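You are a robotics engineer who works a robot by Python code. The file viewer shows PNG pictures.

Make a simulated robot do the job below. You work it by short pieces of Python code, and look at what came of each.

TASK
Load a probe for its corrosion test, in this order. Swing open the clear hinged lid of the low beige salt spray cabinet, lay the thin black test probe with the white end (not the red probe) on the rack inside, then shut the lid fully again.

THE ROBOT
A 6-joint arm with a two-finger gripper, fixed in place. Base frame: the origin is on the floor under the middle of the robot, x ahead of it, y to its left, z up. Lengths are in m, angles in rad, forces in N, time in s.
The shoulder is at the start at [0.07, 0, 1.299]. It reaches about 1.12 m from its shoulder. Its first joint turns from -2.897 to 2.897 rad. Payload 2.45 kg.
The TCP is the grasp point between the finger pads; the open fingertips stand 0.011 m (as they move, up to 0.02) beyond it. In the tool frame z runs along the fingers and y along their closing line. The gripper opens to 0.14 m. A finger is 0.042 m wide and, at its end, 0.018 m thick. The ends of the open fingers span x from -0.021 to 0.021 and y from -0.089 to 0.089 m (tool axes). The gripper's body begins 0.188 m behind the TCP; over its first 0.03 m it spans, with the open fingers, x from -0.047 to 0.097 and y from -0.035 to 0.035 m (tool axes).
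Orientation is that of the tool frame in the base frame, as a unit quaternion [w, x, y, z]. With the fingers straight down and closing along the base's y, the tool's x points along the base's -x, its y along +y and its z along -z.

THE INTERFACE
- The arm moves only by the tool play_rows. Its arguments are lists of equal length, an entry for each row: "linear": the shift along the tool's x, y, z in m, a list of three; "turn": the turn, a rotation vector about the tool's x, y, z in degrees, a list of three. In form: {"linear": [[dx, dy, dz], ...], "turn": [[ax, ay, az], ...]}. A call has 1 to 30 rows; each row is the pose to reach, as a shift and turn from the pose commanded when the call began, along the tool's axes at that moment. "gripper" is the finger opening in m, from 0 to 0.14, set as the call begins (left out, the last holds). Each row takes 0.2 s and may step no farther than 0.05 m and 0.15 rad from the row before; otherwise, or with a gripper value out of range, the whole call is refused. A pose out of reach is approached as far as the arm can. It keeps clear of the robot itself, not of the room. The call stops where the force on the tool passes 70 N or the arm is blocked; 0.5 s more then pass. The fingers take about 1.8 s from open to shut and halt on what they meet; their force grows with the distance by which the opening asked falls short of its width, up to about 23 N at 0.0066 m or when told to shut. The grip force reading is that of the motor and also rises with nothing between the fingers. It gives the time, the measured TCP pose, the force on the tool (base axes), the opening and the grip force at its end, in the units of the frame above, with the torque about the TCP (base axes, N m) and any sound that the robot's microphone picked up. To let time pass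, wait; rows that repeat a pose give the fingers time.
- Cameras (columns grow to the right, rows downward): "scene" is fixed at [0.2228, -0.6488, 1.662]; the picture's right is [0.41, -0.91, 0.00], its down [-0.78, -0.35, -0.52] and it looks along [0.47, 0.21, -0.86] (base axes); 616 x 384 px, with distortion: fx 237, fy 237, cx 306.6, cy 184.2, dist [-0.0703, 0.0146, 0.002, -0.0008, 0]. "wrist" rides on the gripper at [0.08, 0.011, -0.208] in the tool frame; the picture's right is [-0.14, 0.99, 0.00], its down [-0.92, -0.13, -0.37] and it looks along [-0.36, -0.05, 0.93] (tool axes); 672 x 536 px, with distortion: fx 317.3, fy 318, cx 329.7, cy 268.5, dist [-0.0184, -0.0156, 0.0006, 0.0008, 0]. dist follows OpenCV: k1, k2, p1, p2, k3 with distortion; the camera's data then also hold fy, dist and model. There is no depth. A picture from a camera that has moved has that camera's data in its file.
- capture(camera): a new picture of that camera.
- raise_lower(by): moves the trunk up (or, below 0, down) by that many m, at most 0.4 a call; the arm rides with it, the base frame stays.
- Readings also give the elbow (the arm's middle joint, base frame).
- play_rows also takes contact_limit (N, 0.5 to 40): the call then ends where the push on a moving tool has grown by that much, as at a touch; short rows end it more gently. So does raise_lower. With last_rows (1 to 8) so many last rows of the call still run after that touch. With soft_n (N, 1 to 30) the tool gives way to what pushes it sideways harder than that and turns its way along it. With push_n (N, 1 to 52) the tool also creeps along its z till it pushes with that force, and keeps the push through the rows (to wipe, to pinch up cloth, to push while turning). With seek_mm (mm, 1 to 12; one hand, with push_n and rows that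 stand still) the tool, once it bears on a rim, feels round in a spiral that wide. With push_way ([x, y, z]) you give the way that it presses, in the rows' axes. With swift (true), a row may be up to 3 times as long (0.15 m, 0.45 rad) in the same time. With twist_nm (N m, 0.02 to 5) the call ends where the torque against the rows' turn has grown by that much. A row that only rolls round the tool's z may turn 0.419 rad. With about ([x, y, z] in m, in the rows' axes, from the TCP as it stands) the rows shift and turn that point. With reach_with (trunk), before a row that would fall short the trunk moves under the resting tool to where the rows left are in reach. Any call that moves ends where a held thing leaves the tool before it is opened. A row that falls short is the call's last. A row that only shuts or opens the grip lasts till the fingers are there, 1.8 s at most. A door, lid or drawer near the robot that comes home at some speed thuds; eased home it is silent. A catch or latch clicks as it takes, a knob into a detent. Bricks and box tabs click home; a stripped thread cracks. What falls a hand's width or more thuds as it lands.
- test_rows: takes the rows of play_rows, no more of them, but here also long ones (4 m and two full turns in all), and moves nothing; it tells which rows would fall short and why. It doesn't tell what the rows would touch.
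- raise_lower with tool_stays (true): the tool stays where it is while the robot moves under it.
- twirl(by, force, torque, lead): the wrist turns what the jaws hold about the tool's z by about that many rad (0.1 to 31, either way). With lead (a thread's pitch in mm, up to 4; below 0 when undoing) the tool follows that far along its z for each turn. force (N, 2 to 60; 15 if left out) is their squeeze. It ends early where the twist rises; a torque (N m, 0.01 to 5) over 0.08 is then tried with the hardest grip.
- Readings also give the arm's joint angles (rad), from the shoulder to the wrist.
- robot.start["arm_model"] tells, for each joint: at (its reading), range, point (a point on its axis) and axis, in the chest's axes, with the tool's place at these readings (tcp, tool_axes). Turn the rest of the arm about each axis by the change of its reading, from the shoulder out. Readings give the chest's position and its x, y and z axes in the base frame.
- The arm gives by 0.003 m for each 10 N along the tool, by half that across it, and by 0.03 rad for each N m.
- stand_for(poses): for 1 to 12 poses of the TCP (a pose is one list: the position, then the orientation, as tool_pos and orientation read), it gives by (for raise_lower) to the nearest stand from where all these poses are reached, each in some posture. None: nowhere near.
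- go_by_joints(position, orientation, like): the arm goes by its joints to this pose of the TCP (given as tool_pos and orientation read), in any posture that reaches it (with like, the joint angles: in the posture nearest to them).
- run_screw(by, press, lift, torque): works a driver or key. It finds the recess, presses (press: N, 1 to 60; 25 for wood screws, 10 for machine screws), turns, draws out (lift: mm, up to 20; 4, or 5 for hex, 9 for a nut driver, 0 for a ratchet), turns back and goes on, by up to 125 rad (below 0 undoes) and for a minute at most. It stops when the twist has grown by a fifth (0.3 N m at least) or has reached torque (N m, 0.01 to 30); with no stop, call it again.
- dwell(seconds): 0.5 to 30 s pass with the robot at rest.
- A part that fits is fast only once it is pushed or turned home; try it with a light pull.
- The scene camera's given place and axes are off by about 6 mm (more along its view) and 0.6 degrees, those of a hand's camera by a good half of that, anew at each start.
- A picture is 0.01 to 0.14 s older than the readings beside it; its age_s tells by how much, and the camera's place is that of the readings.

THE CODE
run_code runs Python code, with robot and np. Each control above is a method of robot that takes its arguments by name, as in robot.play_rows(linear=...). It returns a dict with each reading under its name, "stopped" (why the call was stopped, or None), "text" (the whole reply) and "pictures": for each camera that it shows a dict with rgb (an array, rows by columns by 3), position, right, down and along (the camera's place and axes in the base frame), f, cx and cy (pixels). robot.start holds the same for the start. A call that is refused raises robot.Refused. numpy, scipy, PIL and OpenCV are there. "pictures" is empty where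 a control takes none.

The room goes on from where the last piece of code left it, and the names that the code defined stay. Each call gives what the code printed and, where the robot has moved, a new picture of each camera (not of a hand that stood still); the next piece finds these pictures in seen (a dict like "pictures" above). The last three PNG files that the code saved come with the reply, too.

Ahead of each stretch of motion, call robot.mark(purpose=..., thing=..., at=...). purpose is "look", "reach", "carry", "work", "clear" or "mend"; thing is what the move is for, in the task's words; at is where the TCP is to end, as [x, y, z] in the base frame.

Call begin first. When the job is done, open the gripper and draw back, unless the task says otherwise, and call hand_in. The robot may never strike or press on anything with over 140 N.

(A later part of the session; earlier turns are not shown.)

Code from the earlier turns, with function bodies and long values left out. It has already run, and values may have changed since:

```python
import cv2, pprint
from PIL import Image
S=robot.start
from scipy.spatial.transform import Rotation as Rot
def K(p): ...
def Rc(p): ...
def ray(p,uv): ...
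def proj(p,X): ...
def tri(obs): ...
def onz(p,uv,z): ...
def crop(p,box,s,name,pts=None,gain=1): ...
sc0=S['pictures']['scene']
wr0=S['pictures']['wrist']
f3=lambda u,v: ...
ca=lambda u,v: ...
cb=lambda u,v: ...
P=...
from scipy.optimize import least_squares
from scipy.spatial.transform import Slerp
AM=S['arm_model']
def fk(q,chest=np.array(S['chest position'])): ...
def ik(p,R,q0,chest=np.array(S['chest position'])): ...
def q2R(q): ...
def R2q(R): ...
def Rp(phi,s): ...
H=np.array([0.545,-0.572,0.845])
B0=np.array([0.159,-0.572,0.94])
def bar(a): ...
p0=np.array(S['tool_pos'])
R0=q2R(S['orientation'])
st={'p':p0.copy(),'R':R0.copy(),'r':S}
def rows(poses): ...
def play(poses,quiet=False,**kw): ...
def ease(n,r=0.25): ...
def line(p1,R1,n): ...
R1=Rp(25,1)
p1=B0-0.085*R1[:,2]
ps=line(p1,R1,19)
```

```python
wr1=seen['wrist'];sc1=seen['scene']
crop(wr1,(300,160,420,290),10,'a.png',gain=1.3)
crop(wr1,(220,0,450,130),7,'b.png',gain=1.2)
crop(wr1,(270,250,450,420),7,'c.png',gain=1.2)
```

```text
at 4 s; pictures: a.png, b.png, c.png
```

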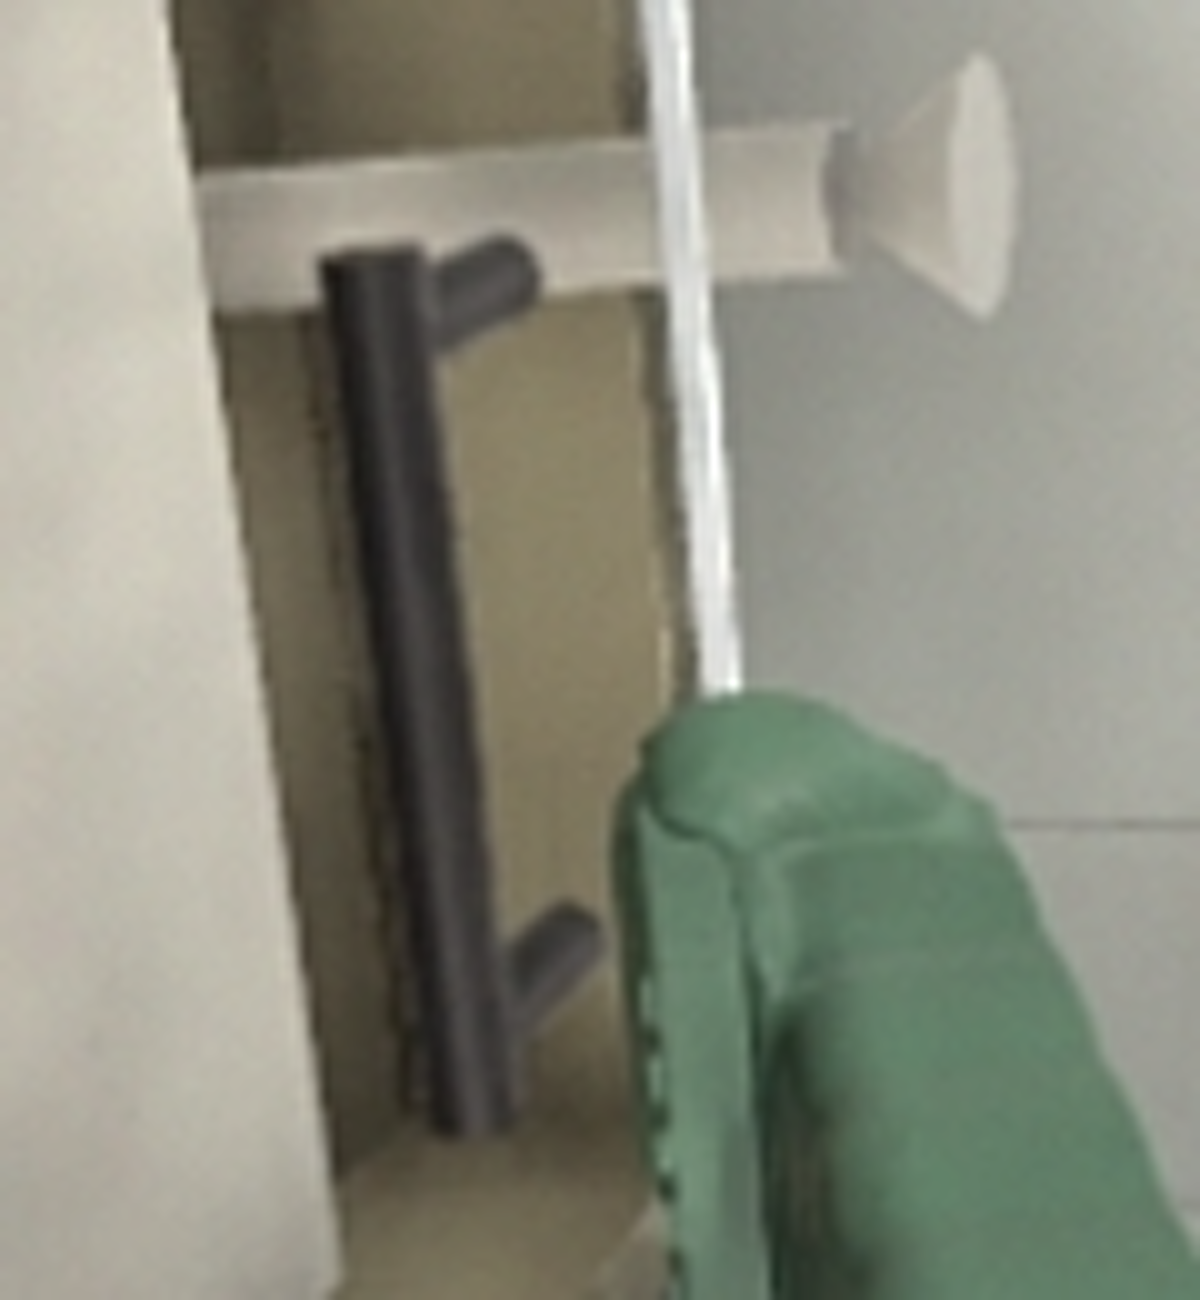

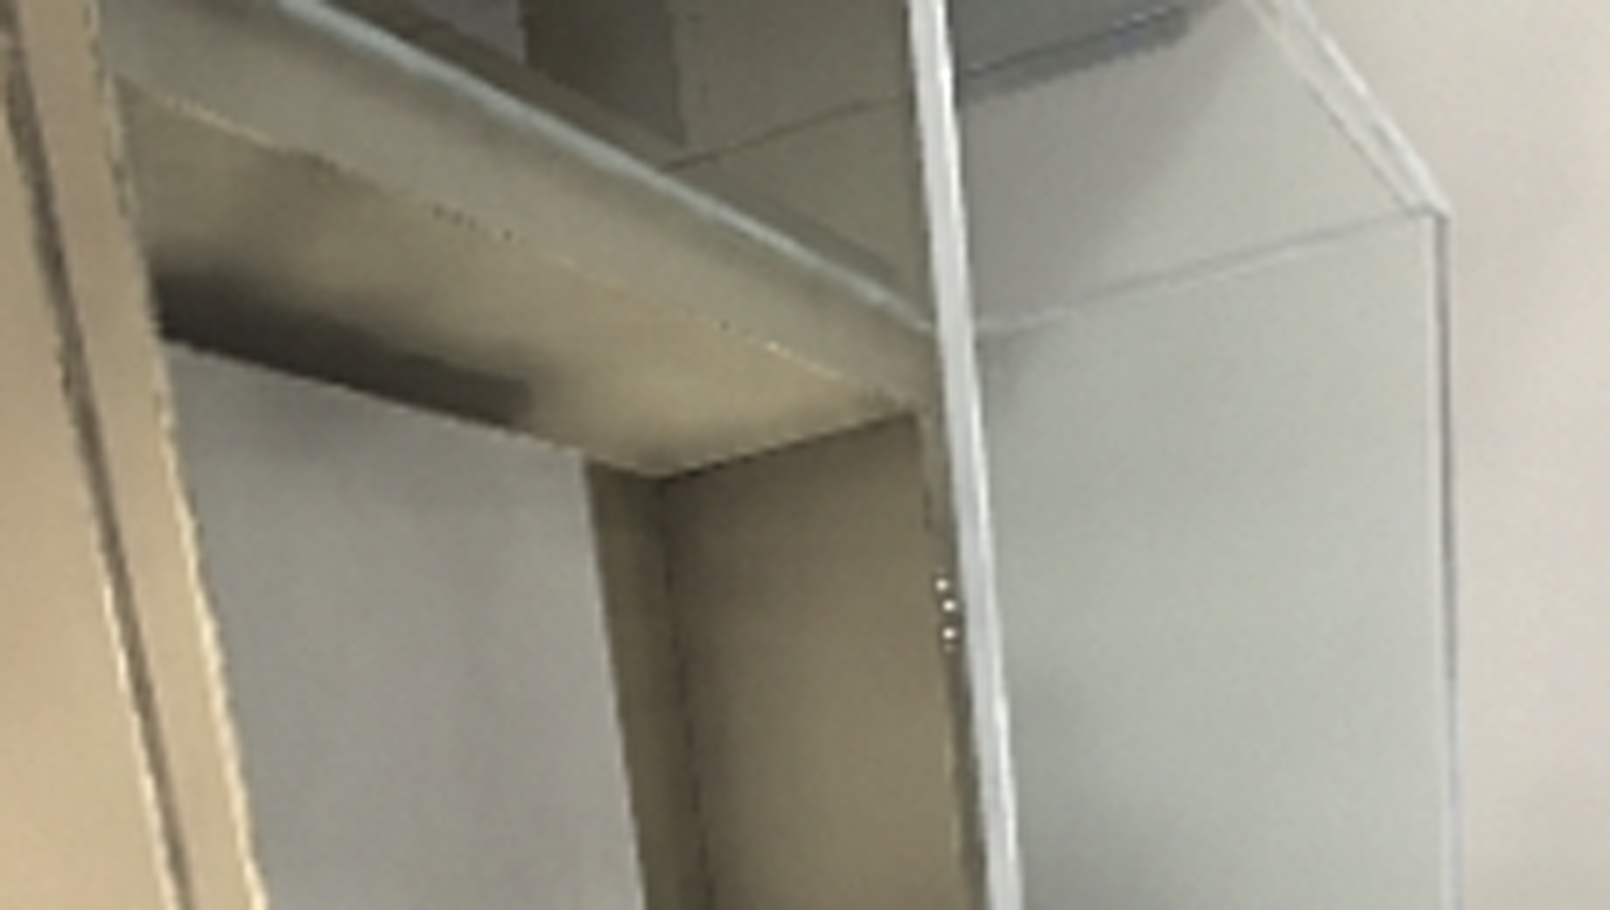

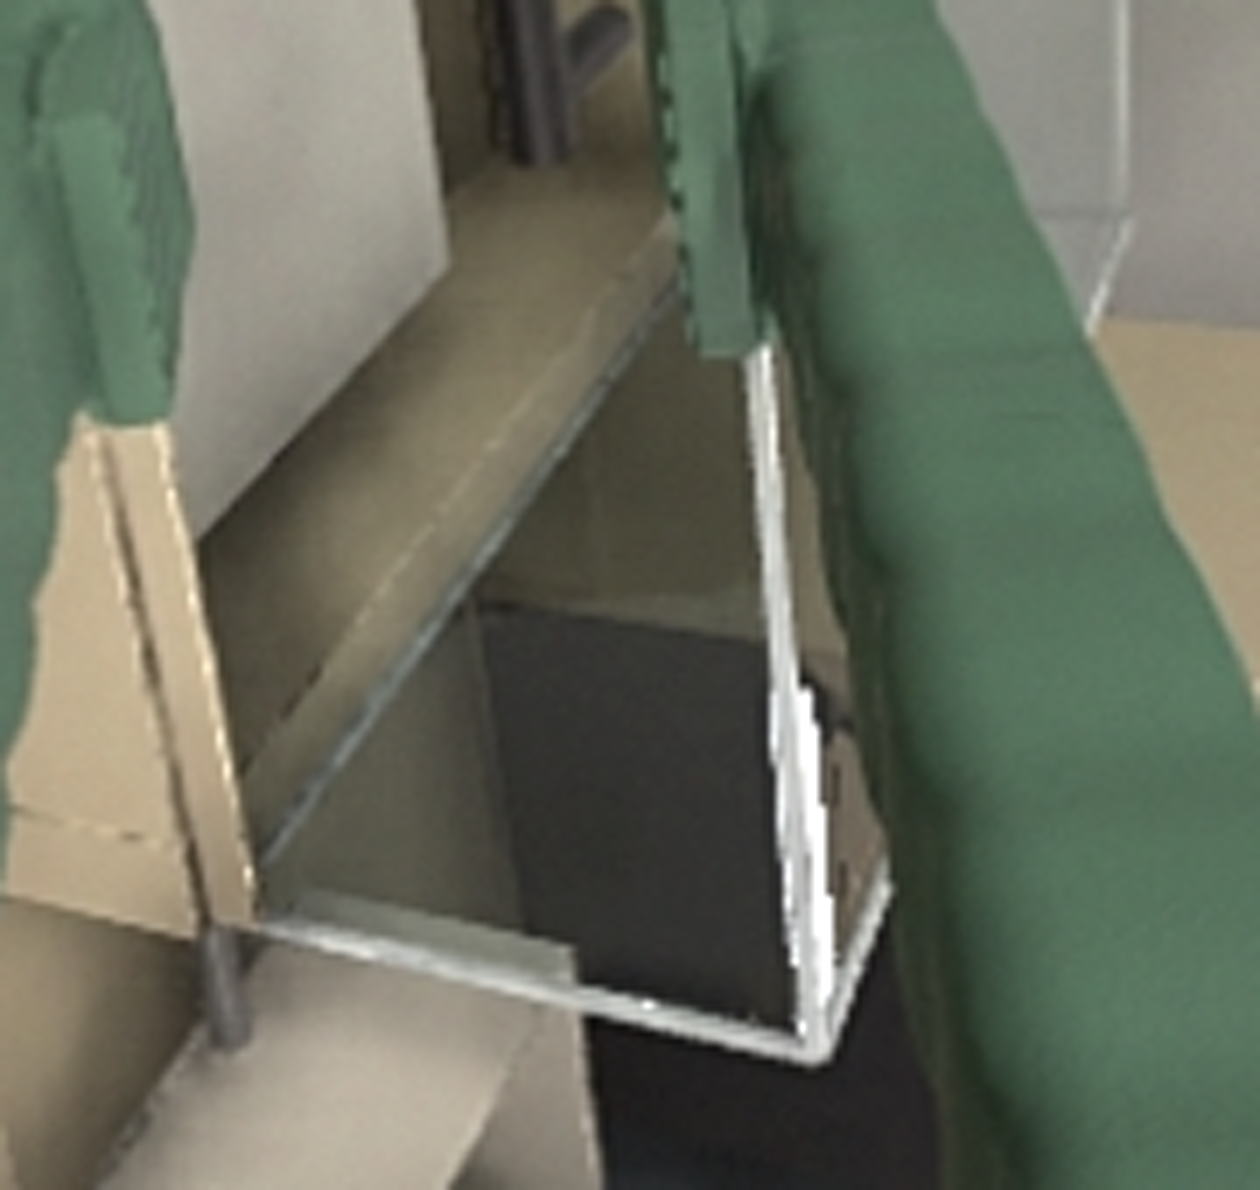

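```python
def cc(x0,y0,s): return lambda u,v:(x0+(u+.5)/s-.5,y0+(v+.5)/s-.5)
A1=cc(300,160,10);B1=cc(220,0,7);C1=cc(270,250,7);h0=cc(198,140,20);hs=cc(245,310,20)
O={'hL':[(wr0,h0(1036,225)),(wr1,A1(371,253)),(sc0,hs(197,383))],
'hR':[(wr0,h0(152,365)),(wr1,A1(474,1130)),(sc0,hs(795,705))],
'tower':[(wr0,cb(877,843)),(wr1,A1(983,187)),(sc0,ca(799,367))],
'lid top bl':[(wr0,cb(1395,957)),(wr1,B1(1441,212)),(sc0,ca(467,80))],
'lid top fr':[(wr0,cb(112,301)),(wr1,C1(818,1055)),(sc0,ca(1063,1196))],
'lid bot bl':[(wr0,cb(1369,829)),(wr1,B1(945,338)),(sc0,ca(499,183))],
'rack bl':[(wr0,cb(1267,569)),(wr1,B1(585,457)),(sc0,ca(457,411))],
'inner rim bl':[(wr0,cb(1326,796)),(wr1,B1(918,410)),(sc0,ca(519,232))],
}
for k,o in O.items(): print(k,*tri(o[:2]),*tri(o))
print('lid top br',*tri([(wr1,C1(1130,215)),(sc0,ca(1277,404))]))
print('rack br',*tri([(wr1,C1(448,267)),(sc0,ca(1062,683))]))
def onax(p,uv,ax,val):
    o,d=ray(p,uv); return o+d*(val-o[ax])/d[ax]
print('lid bot fr',onax(wr1,C1(255,925),0,0.191))
z=tri(O['hL'][:2])[0][2]
print('post ends',onz(wr1,A1(503,272),z),onz(wr1,A1(572,930),z))
```

```text
hL [ 0.1631 -0.5277  0.9503] [0.0004, 0.0004] [ 0.1604 -0.5279  0.9514] [0.0028, 0.0003, 0.003]
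hR [ 0.1632 -0.6146  0.9496] [0.0003, 0.0003] [ 0.1609 -0.6148  0.9505] [0.0022, 0.0014, 0.0031]
tower [ 0.4856 -0.5702  0.9252] [0.0009, 0.0009] [ 0.484  -0.5702  0.9256] [0.0015, 0.0011, 0.0014]
lid top bl [ 0.5517 -0.3374  0.9712] [0.0011, 0.0011] [ 0.5478 -0.3374  0.9725] [0.0031, 0.0009, 0.0026]
lid top fr [ 0.1937 -0.8059  0.9682] [0.0008, 0.0008] [ 0.1927 -0.8069  0.9683] [0.0006, 0.0022, 0.0027]
lid bot bl [ 0.5516 -0.3365  0.843 ] [0.0013, 0.0013] [ 0.548  -0.3368  0.8446] [0.003, 0.0009, 0.0023]
rack bl [ 0.4159 -0.3723  0.8023] [0.001, 0.001] [ 0.4133 -0.3734  0.8033] [0.0024, 0.0015, 0.0028]
inner rim bl [ 0.5302 -0.3563  0.8414] [0.0017, 0.0017] [ 0.5257 -0.3591  0.8419] [0.0044, 0.0035, 0.0063]
lid top br [ 0.5494 -0.8031  0.9691] [0.0023, 0.0023]
rack br [ 0.4152 -0.768   0.7983] [0.0019, 0.0019]
lid bot fr [ 0.191  -0.8016  0.8512]
post ends [ 0.1936 -0.5351  0.9503] [ 0.1924 -0.6039  0.9503]
at 4 s; pictures: none, as the robot has not moved
```

```python
H=np.array([0.551,-0.571,0.844]);B0=np.array([0.163,-0.571,0.950])
R1=Rp(18,1);p1=B0-0.002*R1[:,2]
robot.mark(purpose='reach',thing='handle of the clear hinged lid',at=p1.tolist())
r=play(line(p1,R1,8),gripper=0.032)
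if np.linalg.norm(r['contact_force'])<4:
    r=play([(p1,R1)],gripper=0.0)
```

```text
time_s: 6.3
tool_pos: [0.1593, -0.5709, 0.9497]
orientation: [0.415, 0.573, 0.573, 0.415]
contact_force: [-0.1, -0.4, -0.3]
moment: [0.03, 0.01, -0.01]
width: 0.0325
grip_force: 0.0
joint angles: [1.93, 1.279, 0.0, 1.421, 1.117, 1.429, -1.154]
elbow: [-0.0739, -0.3842, 1.3801]
joints allow a turn about the tool's z of: [4.014, -1.745]
trunk travel left (down, up): [-0.109, 0.121]
chest position: [0.0394, 0.0003, 1.2997]
chest axes: [[1.0, 0.0, 0.0001], [0.0, 1.0, -0.0002], [-0.0001, 0.0002, 1.0]]
err [-0.0018  0.0001 -0.0009] [-0.      0.1715 -0.    ]
time_s: 7.5
tool_pos: [0.1598, -0.5709, 0.9512]
orientation: [0.415, 0.573, 0.572, 0.415]
contact_force: [2.2, -0.2, 4.6]
mean force: [0.48, 0.18, 1.59]
moment: [-0.07, 0.02, 0.01]
width: 0.0082
grip_force: 22.9
joint angles: [1.929, 1.278, 0.0, 1.422, 1.119, 1.429, -1.155]
elbow: [-0.0762, -0.3829, 1.3801]
joints allow a turn about the tool's z of: [4.014, -1.745]
trunk travel left (down, up): [-0.109, 0.121]
chest position: [0.0396, 0.0004, 1.2997]
chest axes: [[1.0, 0.0, -0.0001], [0.0, 1.0, -0.0002], [0.0001, 0.0002, 1.0]]
err [-0.0013  0.0001  0.0006] [ 0.0476  0.124  -0.0656]
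at 8 s; pictures: scene, wrist
```

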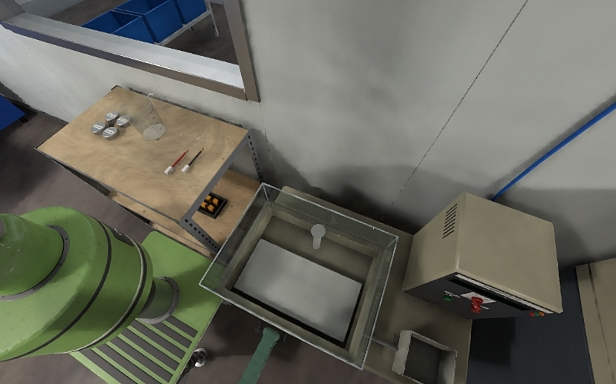

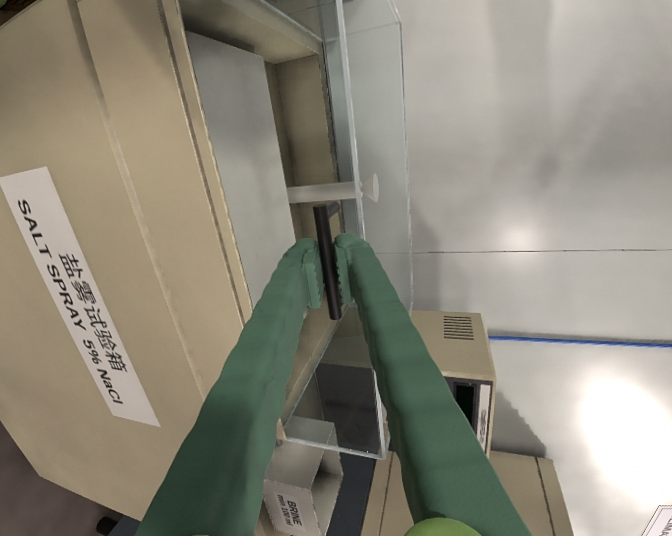

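```python
wr2=seen['wrist'];sc2=seen['scene']
B0=np.array([0.1635,-0.571,0.951])
def arcpose(a):
    R=Rp(18+0.5*a,1);return bar(a)-0.002*R[:,2],R
def arc(a0,a1,n): return [arcpose(a0+(a1-a0)*t) for t in ease(n)]
def rt(r):
    p=np.array(r['tool_pos']);e=p-H;e[1]=0;rad=np.linalg.norm(e);e/=rad;t=np.cross([0,1,0],e);F=np.array(r.get('mean force',r['contact_force']))
    print('radius',rad,'Frad',F@e,'Ftan(open+)',F@t);return F@e,F@t
print(robot.test_rows(**rows(arc(0,95,30)))['text'])
robot.mark(purpose='work',thing='clear hinged lid',at=arcpose(45)[0].tolist())
r=play(arc(0,45,16));rt(r)
```

```text
every row is in reach
time_s: 11.1
tool_pos: [0.3501, -0.5714, 1.195]
orientation: [0.296, 0.642, 0.642, 0.296]
contact_force: [0.1, 0.0, -3.0]
moment: [-0.01, 0.08, 0.01]
width: 0.0067
grip_force: 23.1
joint angles: [1.504, 0.571, 0.0, 1.724, 1.03, 1.082, -0.562]
elbow: [0.0874, -0.2588, 1.628]
joints allow a turn about the tool's z of: [3.491, -2.443]
trunk travel left (down, up): [-0.109, 0.121]
chest position: [0.0396, -0.0001, 1.2997]
chest axes: [[1.0, 0.0, -0.0001], [0.0, 1.0, 0.0001], [0.0001, -0.0001, 1.0]]
err [-0.001  -0.0004  0.    ] [ 0.    -0.005  0.   ]
radius 0.40442775621858607 Frad -2.6533539884438944 Ftan(open+) -1.4034645032949278
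at 11 s; pictures: scene, wrist
```

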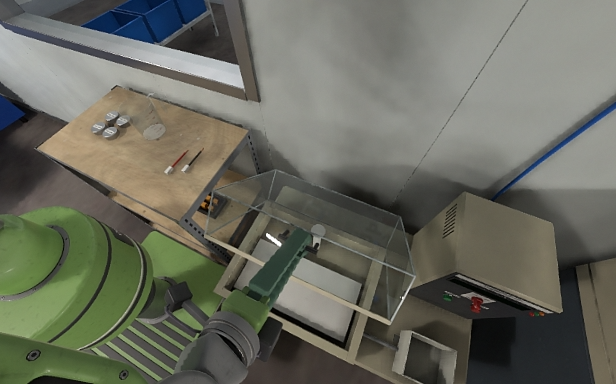

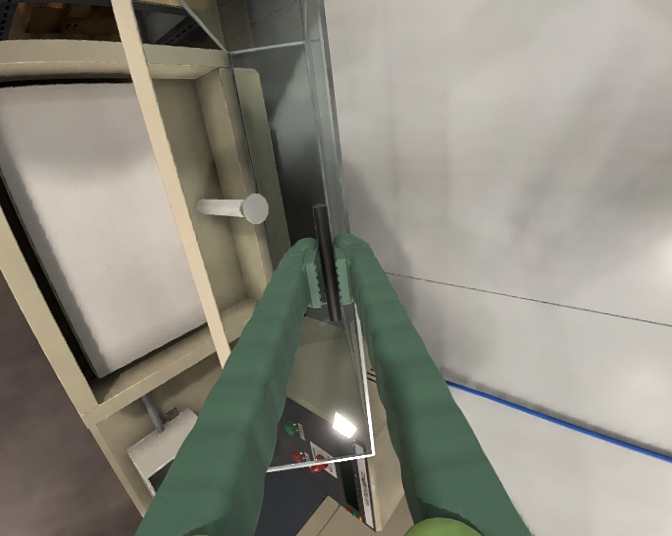

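```python
wr3=seen['wrist']
robot.mark(purpose='work',thing='clear hinged lid',at=arcpose(88)[0].tolist())
r=play(arc(45,68,9));fr,ft=rt(r)
if not r['stopped'] and abs(ft)<8 and abs(fr)<15:
    r=play([arcpose(a) for a in np.linspace(68,88,11)[1:]],contact_limit=8);rt(r)
```

```text
time_s: 13.2
tool_pos: [0.5039, -0.5709, 1.2449]
orientation: [0.229, 0.67, 0.669, 0.228]
contact_force: [-2.0, -1.6, 1.7]
moment: [-0.08, 0.03, -0.13]
width: 0.0059
grip_force: 22.8
joint angles: [1.175, 0.564, 0.0, 1.457, 0.747, 0.979, 0.01]
elbow: [0.167, -0.2362, 1.6298]
joints allow a turn about the tool's z of: [2.967, -2.967]
trunk travel left (down, up): [-0.109, 0.121]
chest position: [0.0392, 0.0, 1.2997]
chest axes: [[1.0, 0.0, 0.0002], [0.0, 1.0, 0.0001], [-0.0002, -0.0001, 1.0]]
err [ 0.0001  0.0001 -0.    ] [-0.0502  0.3105 -0.1029]
radius 0.40365730514881054 Frad 1.9217538989267706 Ftan(open+) -1.787977055769943
time_s: 19.3
tool_pos: [0.6419, -0.5723, 1.2379]
orientation: [0.171, 0.687, 0.686, 0.17]
contact_force: [-0.4, -1.1, 2.7]
moment: [-0.28, -0.01, -0.24]
width: 0.0059
grip_force: 22.6
joint angles: [0.934, 0.801, 0.0, 0.976, 0.436, 1.098, 0.489]
elbow: [0.2635, -0.2614, 1.5579]
joints allow a turn about the tool's z of: [2.443, -3.491]
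trunk travel left (down, up): [-0.109, 0.121]
chest position: [0.0392, 0.0001, 1.2997]
chest axes: [[1.0, 0.0, 0.0003], [0.0, 1.0, 0.0], [-0.0003, 0.0, 1.0]]
err [-0.0016 -0.0013  0.0011] [-0.059   0.1043 -0.0982]
radius 0.40425242114302795 Frad 2.5409124256959705 Ftan(open+) -0.9968771463644956
at 19 s; pictures: scene, wrist
```

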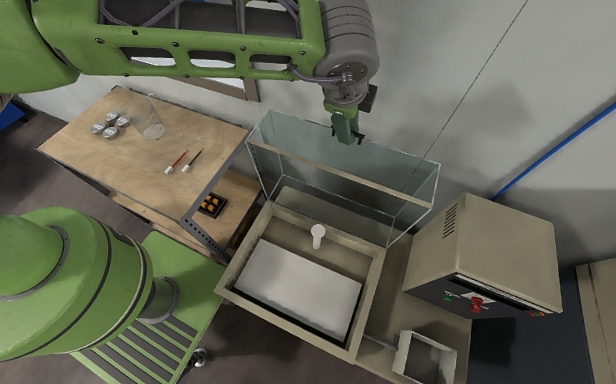

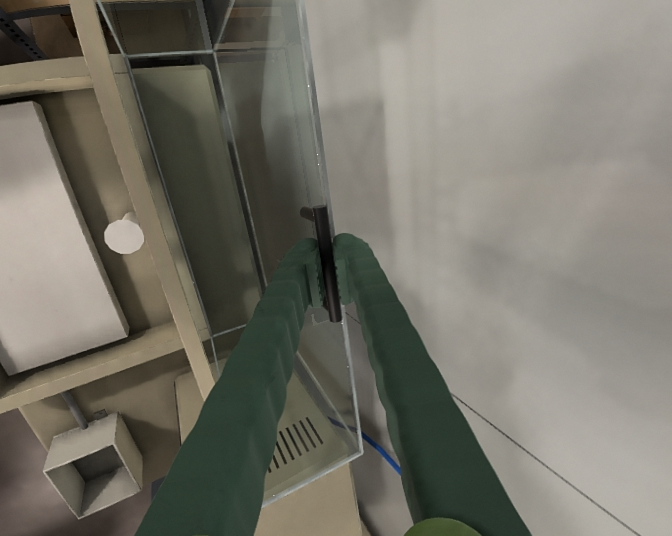

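```python
wr4=seen['wrist'];sc4=seen['scene']
robot.mark(purpose='clear',thing='clear hinged lid',at=st['p'].tolist())
r=play([(st['p'],st['R'])],gripper=0.028)
print(robot.capture.__doc__)
```

```text
time_s: 21.1
tool_pos: [0.6422, -0.5724, 1.238]
orientation: [0.171, 0.687, 0.686, 0.17]
contact_force: [-0.2, 0.3, 0.0]
mean force: [-0.3, -0.1, -0.75]
moment: [0.01, -0.02, -0.02]
width: 0.028
grip_force: 0.2
joint angles: [0.934, 0.801, 0.0, 0.976, 0.436, 1.1, 0.489]
elbow: [0.2635, -0.2614, 1.5579]
joints allow a turn about the tool's z of: [2.443, -3.491]
trunk travel left (down, up): [-0.109, 0.121]
chest position: [0.0395, 0.0001, 1.2997]
chest axes: [[1.0, 0.0, 0.0], [0.0, 1.0, 0.0], [0.0, 0.0, 1.0]]
err [-0.0013 -0.0014  0.0012] [-0.059   0.1043 -0.0982]
None
at 21 s; pictures: scene, wrist
```

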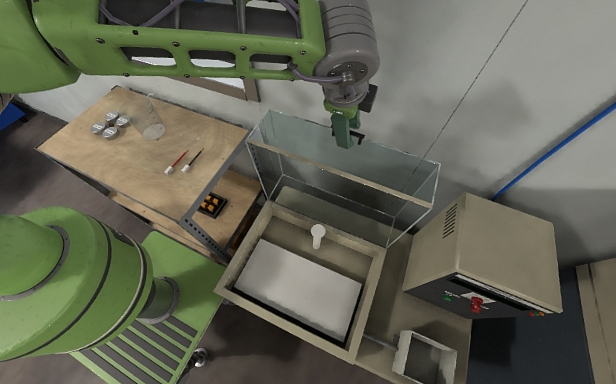

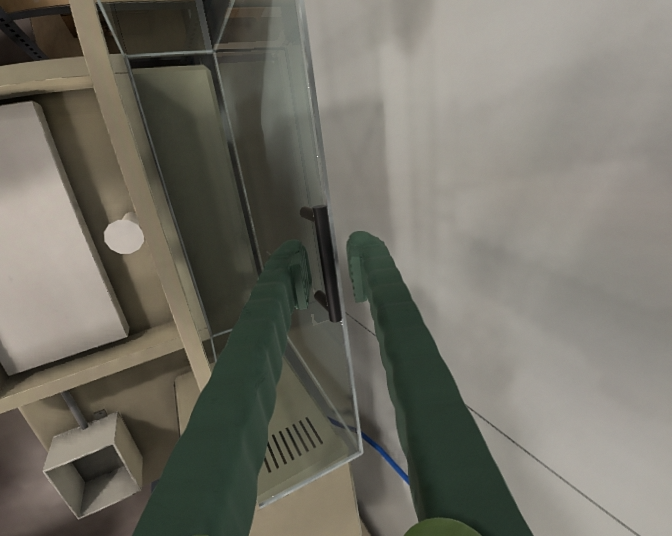

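```python
from scipy.interpolate import CubicSpline, PchipInterpolator
def path(pts,Rs,n,w=0.25):
    pts=np.array([st['p']]+[np.array(p,float) for p in pts]);Rs=[st['R']]+list(Rs)
    d=[np.hypot(np.linalg.norm(pts[i+1]-pts[i]),w*Rot.from_matrix(Rs[i].T@Rs[i+1]).magnitude()) for i in range(len(pts)-1)]
    s=np.r_[0,np.cumsum(d)];s/=s[-1]
    P=PchipInterpolator(s,pts);rv=PchipInterpolator(s,[Rot.from_matrix(Rs[0].T@R).as_rotvec() for R in Rs])
    out=[(P(t),Rs[0]@Rot.from_rotvec(rv(t)).as_matrix()) for t in ease(n)]
    al=[(st['p'],st['R'])]+out
    print('max step',max(np.linalg.norm(a[0]-b[0]) for a,b in zip(al,al[1:])),max(Rot.from_matrix(a[1].T@b[1]).magnitude() for a,b in zip(al,al[1:])))
    return out
def mix(Ra,Rb,t): return Slerp([0,1],Rot.from_matrix([Ra,Rb]))(t).as_matrix()
Popen,Ropen=st['p'].copy(),st['R'].copy();wr5=seen['wrist']
Rd=np.diag([-1.,1,-1])
pre=np.array([0.495,-0.051,1.07])
ps=path([Popen-0.055*Ropen[:,2],[0.53,-0.30,1.295],[0.497,-0.09,1.19],pre],[Ropen,mix(Ropen,Rd,.5),mix(Ropen,Rd,.93),Rd],26)
for p,R in ps: print(p)
print(robot.test_rows(**rows(ps))['text'])
robot.mark(purpose='reach',thing='thin black test probe with the white end',at=pre.tolist())
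r=play(ps,gripper=0.036)
```

```text
max step 0.04458781361834181 0.13069935520634948
[ 0.6418 -0.571   1.2402]
[ 0.6368 -0.571   1.2512]
[ 0.6285 -0.571   1.2696]
[ 0.6185 -0.571   1.285 ]
[ 0.6084 -0.5678  1.2871]
[ 0.5966 -0.5547  1.2891]
[ 0.584 -0.529  1.291]
[ 0.5722 -0.4941  1.2925]
[ 0.5615 -0.4534  1.2935]
[ 0.5518 -0.4099  1.2943]
[ 0.543  -0.3666  1.2947]
[ 0.5353 -0.3267  1.295 ]
[ 0.5285 -0.2927  1.2948]
[ 0.522  -0.2594  1.2904]
[ 0.5158 -0.2248  1.2807]
[ 0.51   -0.1905  1.2665]
[ 0.505  -0.1578  1.2488]
[ 0.501  -0.1284  1.2284]
[ 0.4981 -0.1037  1.2062]
[ 0.4967 -0.0853  1.1829]
[ 0.4959 -0.0723  1.1549]
[ 0.4954 -0.0631  1.1264]
[ 0.4951 -0.0571  1.1022]
[ 0.495  -0.0535  1.0843]
[ 0.495  -0.0516  1.0736]
[ 0.495 -0.051  1.07 ]
every row is in reach
time_s: 26.7
tool_pos: [0.4942, -0.0505, 1.0687]
orientation: [-0.002, 0.001, 1.0, 0.001]
contact_force: [0.9, -0.2, -0.2]
moment: [-0.02, 0.02, 0.0]
width: 0.036
grip_force: 0.0
joint angles: [0.12, 0.335, 0.0, 2.189, 0.0, 0.625, -0.119]
elbow: [0.2417, -0.0228, 1.6812]
joints allow a turn about the tool's z of: [3.142, -2.793]
trunk travel left (down, up): [-0.109, 0.121]
chest position: [0.0398, 0.0001, 1.2997]
chest axes: [[1.0, 0.0, -0.0002], [0.0, 1.0, 0.0], [0.0002, 0.0, 1.0]]
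err [-0.0008  0.0005 -0.0013] [ 0.1146  0.2292 -0.1146]
at 27 s; pictures: scene, wrist
```

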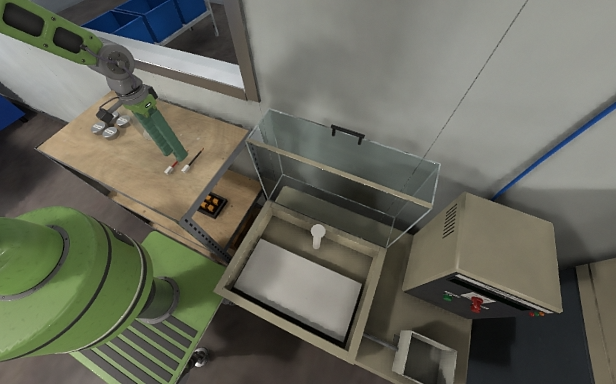

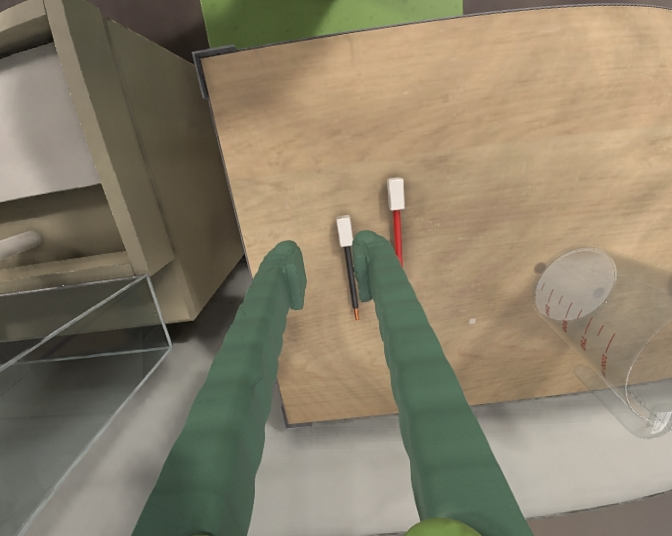

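```python
wr6=seen['wrist'];sc6=seen['scene']
crop(wr6,(320,170,490,335),8,'a.png')
crop(wr0,(480,250,570,340),14,'b.png')
crop(sc1,(155,125,215,185),20,'c.png')
```

```text
at 27 s; pictures: a.png, b.png, c.png
```

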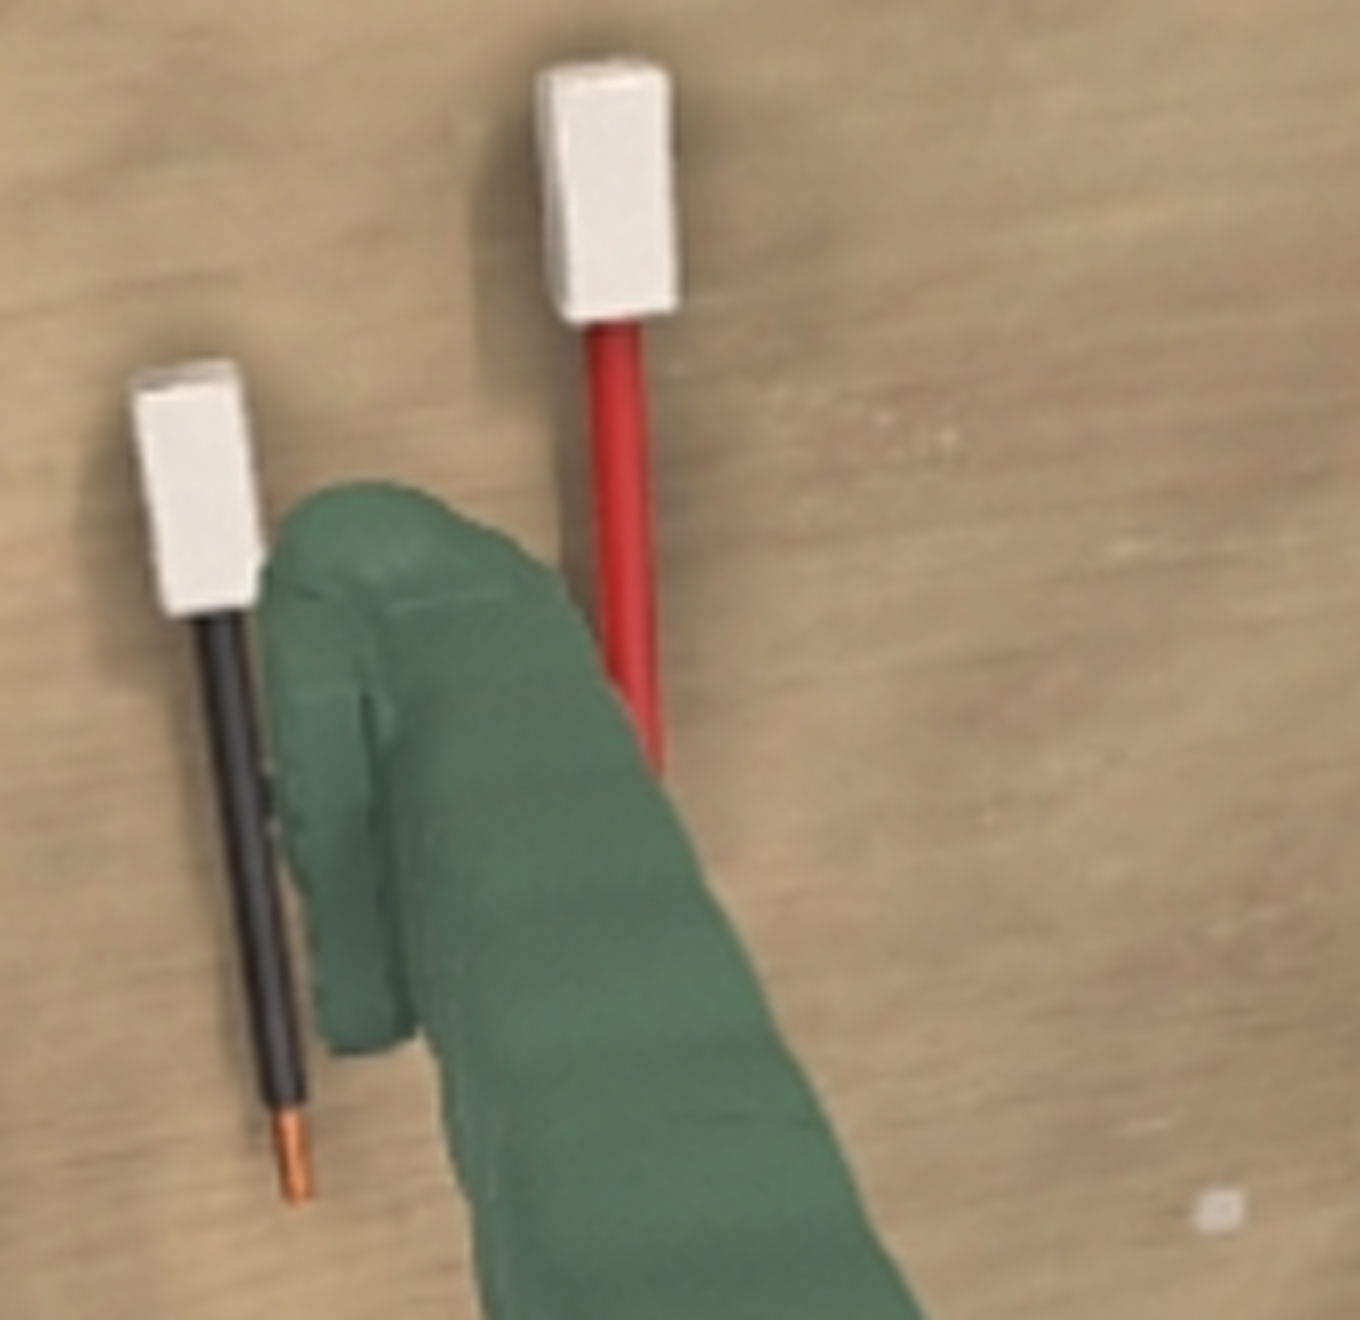

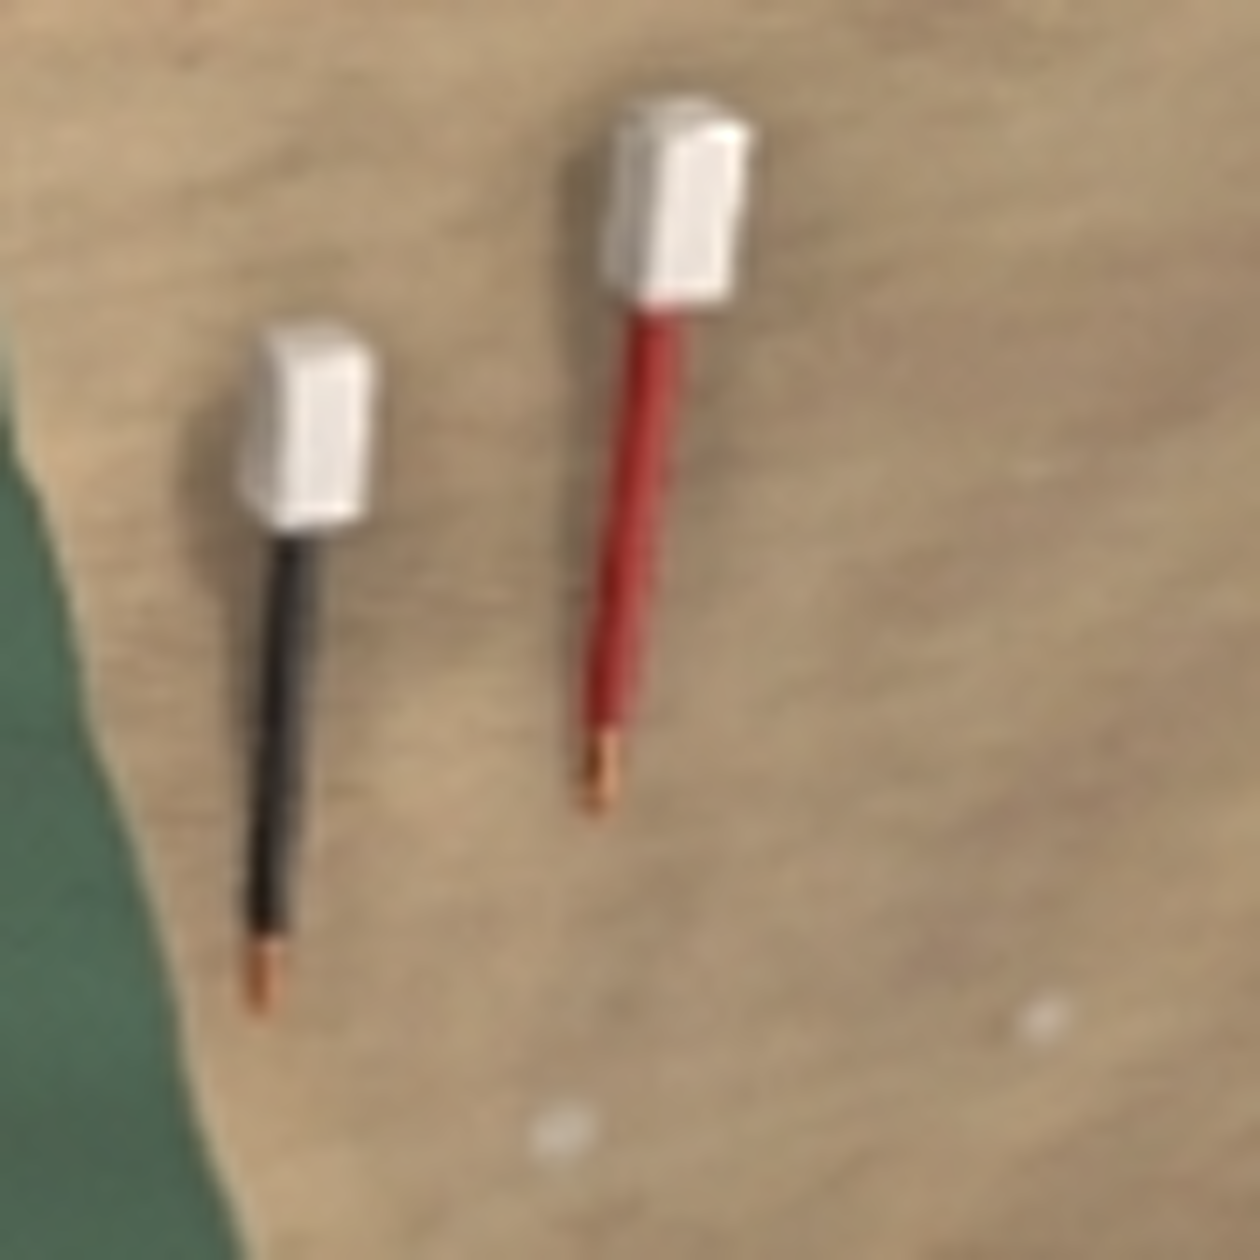

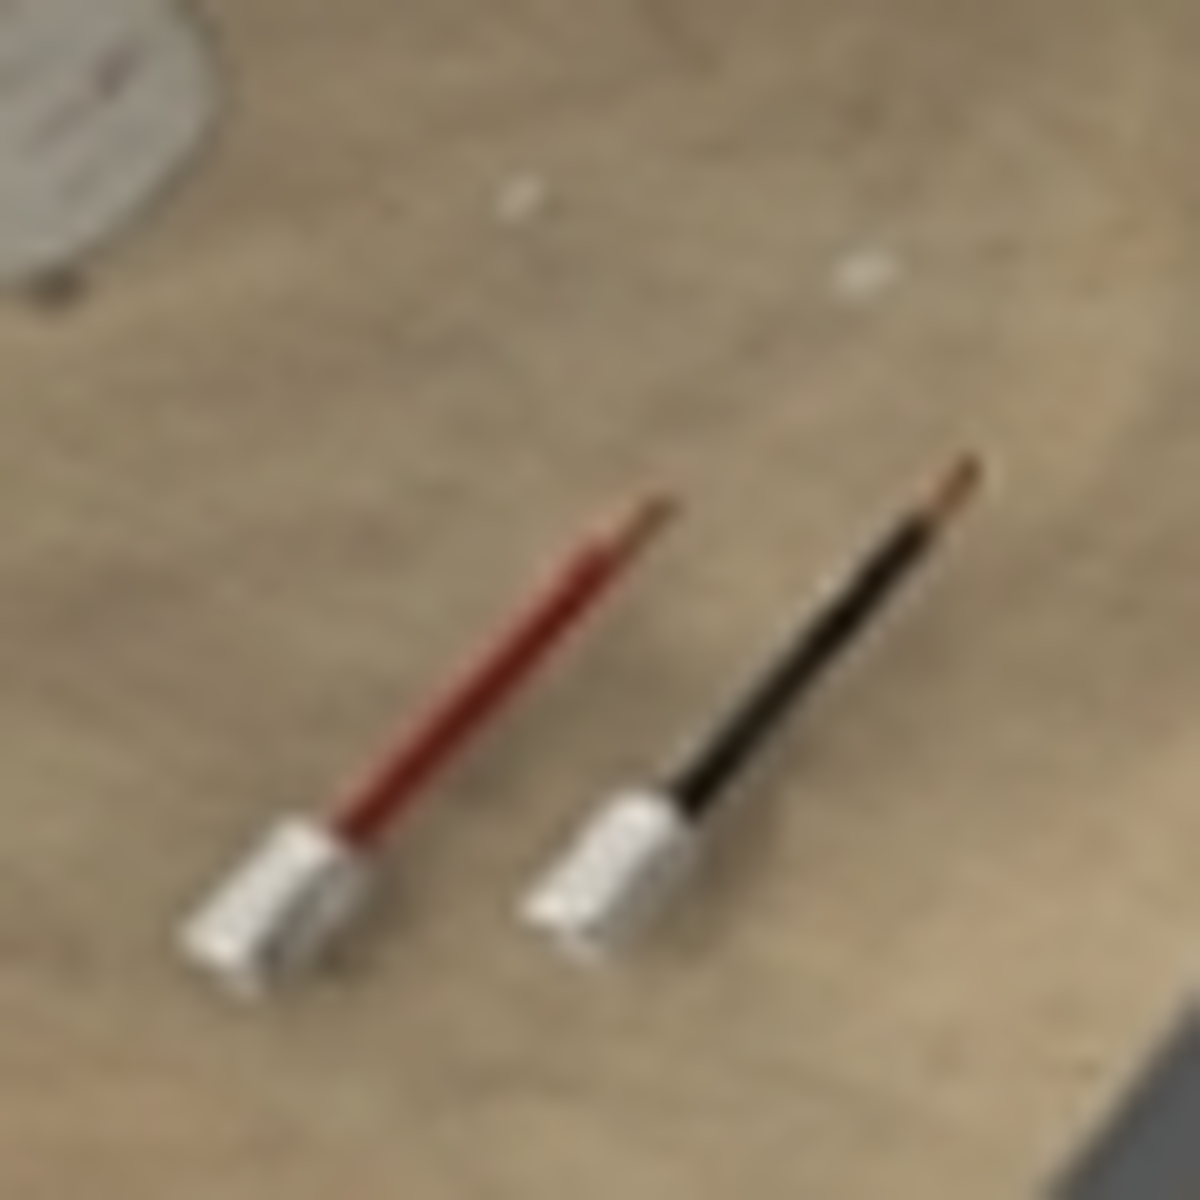

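```python
A6=cc(320,170,8);W0=cc(480,250,14);SC=cc(155,125,20)
O.update({'spot':[(wr0,W0(1044,1020)),(wr6,A6(1220,1211)),(sc0,SC(520,197))],
'blk junction':[(wr0,W0(265,937)),(wr6,A6(286,1107)),(sc0,SC(927,520))],
'blk top c':[(wr0,W0(327,440)),(wr6,A6(202,497)),(sc0,SC(598,858))],
'red top c':[(wr0,W0(698,212)),(wr6,A6(617,197)),(sc0,SC(265,890))],
'blk top corner':[(wr0,W0(277,532)),(wr6,A6(166,615))],
})
for k in list(O)[-5:]: print(k,*tri(O[k][:2]),*tri(O[k]))
def adj(p,x):
    e=x[:6] if p['f']>300 else x[6:12]
    R=Rc(p);R2=R@Rot.from_rotvec(e[3:]).as_matrix()
    q=dict(p);q['position']=np.array(p['position'])+R@e[:3];q['right'],q['down'],q['along']=R2.T;return q
keys=[k for k in O if k not in('inner rim bl',)]
X0=np.array([tri(O[k])[0] for k in keys])
def res(x):
    out=list(x[:12]/np.r_[[.003]*3,[.005]*3,.005,.005,.008,[.008]*3])
    for k,X in zip(keys,x[12:].reshape(-1,3)):
        for p,uv in O[k]: out+=list((proj(adj(p,x),X)[0]-uv)/0.5)
    return np.array(out)
sol=least_squares(res,np.r_[np.zeros(12),X0.ravel()],loss='soft_l1');xa=sol.x
cov=np.linalg.inv(sol.jac.T@sol.jac);sd=np.sqrt(np.diag(cov))
print(xa[:12],np.sqrt(np.mean(sol.fun**2)))
for k,X,s in zip(keys,xa[12:].reshape(-1,3),sd[12:].reshape(-1,3)): print(k,X,s)
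zt=xa[12:].reshape(-1,3)[keys.index('blk top c')][2]
for uv in [(135,395),(238,382),(166,615)]: print(onz(adj(wr6,xa),A6(*uv),zt))
```

```text
spot [0.6408 0.1072 0.9361] [0.0001, 0.0001] [0.6196 0.0921 0.9621] [0.0045, 0.0046, 0.0056]
blk junction [ 0.5981 -0.0341  0.9451] [0.0003, 0.0003] [ 0.5884 -0.0363  0.9559] [0.0046, 0.0036, 0.0058]
blk top c [ 0.5017 -0.0352  0.9559] [0.0002, 0.0002] [ 0.4957 -0.0362  0.9627] [0.0037, 0.004, 0.0066]
red top c [0.471  0.0209 0.9548] [0.0003, 0.0003] [0.4656 0.0193 0.9606] [0.0037, 0.0042, 0.0073]
blk top corner [ 0.5171 -0.0418  0.9553] [0.0002, 0.0002] [ 0.5171 -0.0418  0.9553] [0.0002, 0.0002]
[-0.0004 -0.0028 -0.0002 -0.0045  0.0033 -0.004   0.0004 -0.002   0.0055
  0.0024  0.0029  0.006 ] 0.32497771714677676
hL [ 0.1642 -0.5268  0.9503] [0.002  0.0019 0.0025]
hR [ 0.1645 -0.6135  0.9499] [0.0021 0.0023 0.0025]
tower [ 0.4876 -0.5692  0.9253] [0.0031 0.0021 0.0028]
lid top bl [ 0.5531 -0.3358  0.9703] [0.003  0.0017 0.0029]
lid top fr [ 0.1953 -0.8048  0.9693] [0.0021 0.003  0.0024]
lid bot bl [ 0.5538 -0.3352  0.8416] [0.0033 0.0017 0.0034]
rack bl [ 0.418  -0.3715  0.8009] [0.0028 0.0017 0.0033]
spot [0.6323 0.1041 0.9467] [0.0042 0.0031 0.0062]
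blk junction [ 0.594  -0.033   0.9501] [0.0028 0.0017 0.0042]
blk top c [ 0.4991 -0.0345  0.9599] [0.0022 0.0017 0.004 ]
red top c [0.4685 0.0209 0.9587] [0.0021 0.0019 0.0045]
blk top corner [ 0.5145 -0.041   0.959 ] [0.0023 0.0017 0.0042]
[ 0.4848 -0.0413  0.9599]
[ 0.4849 -0.0282  0.9599]
[ 0.5142 -0.041   0.9599]
at 27 s; pictures: none, as the robot has not moved
```

```python
def tiles(items,name,h=12,s=12,cols=5):
    T=[]
    for p,(u,v) in items:
        u=int(round(u));v=int(round(v));a=np.pad(p['rgb'],((h,h),(h,h),(0,0)))[v:v+2*h+1,u:u+2*h+1]
        T.append(cv2.resize(a,None,fx=s,fy=s,interpolation=cv2.INTER_CUBIC))
    while len(T)%cols: T.append(T[0]*0)
    Image.fromarray(np.vstack([np.hstack(T[i:i+cols]) for i in range(0,len(T),cols)])).save(name)
items=[(wr6,(101,184)),(wr4,(36,101)),(wr2,(263,57)),(wr3,(134,84)),(wr4,(126,335)),
(wr4,(124,236)),(wr3,(256,208)),(wr2,(376,187)),(wr2,(320,206)),(wr2,(336,319)),
(wr6,(201,59)),(wr0,(451,207)),(sc1,(181,219)),(wr6,(288,425)),(sc1,(248,130)),
(wr6,(541,268)),(wr0,(590,296)),(sc1,(157,139)),(wr6,(599,293)),(wr0,(617,307))]
tiles(items,'a.png')
```

```text
at 27 s; pictures: a.png
```

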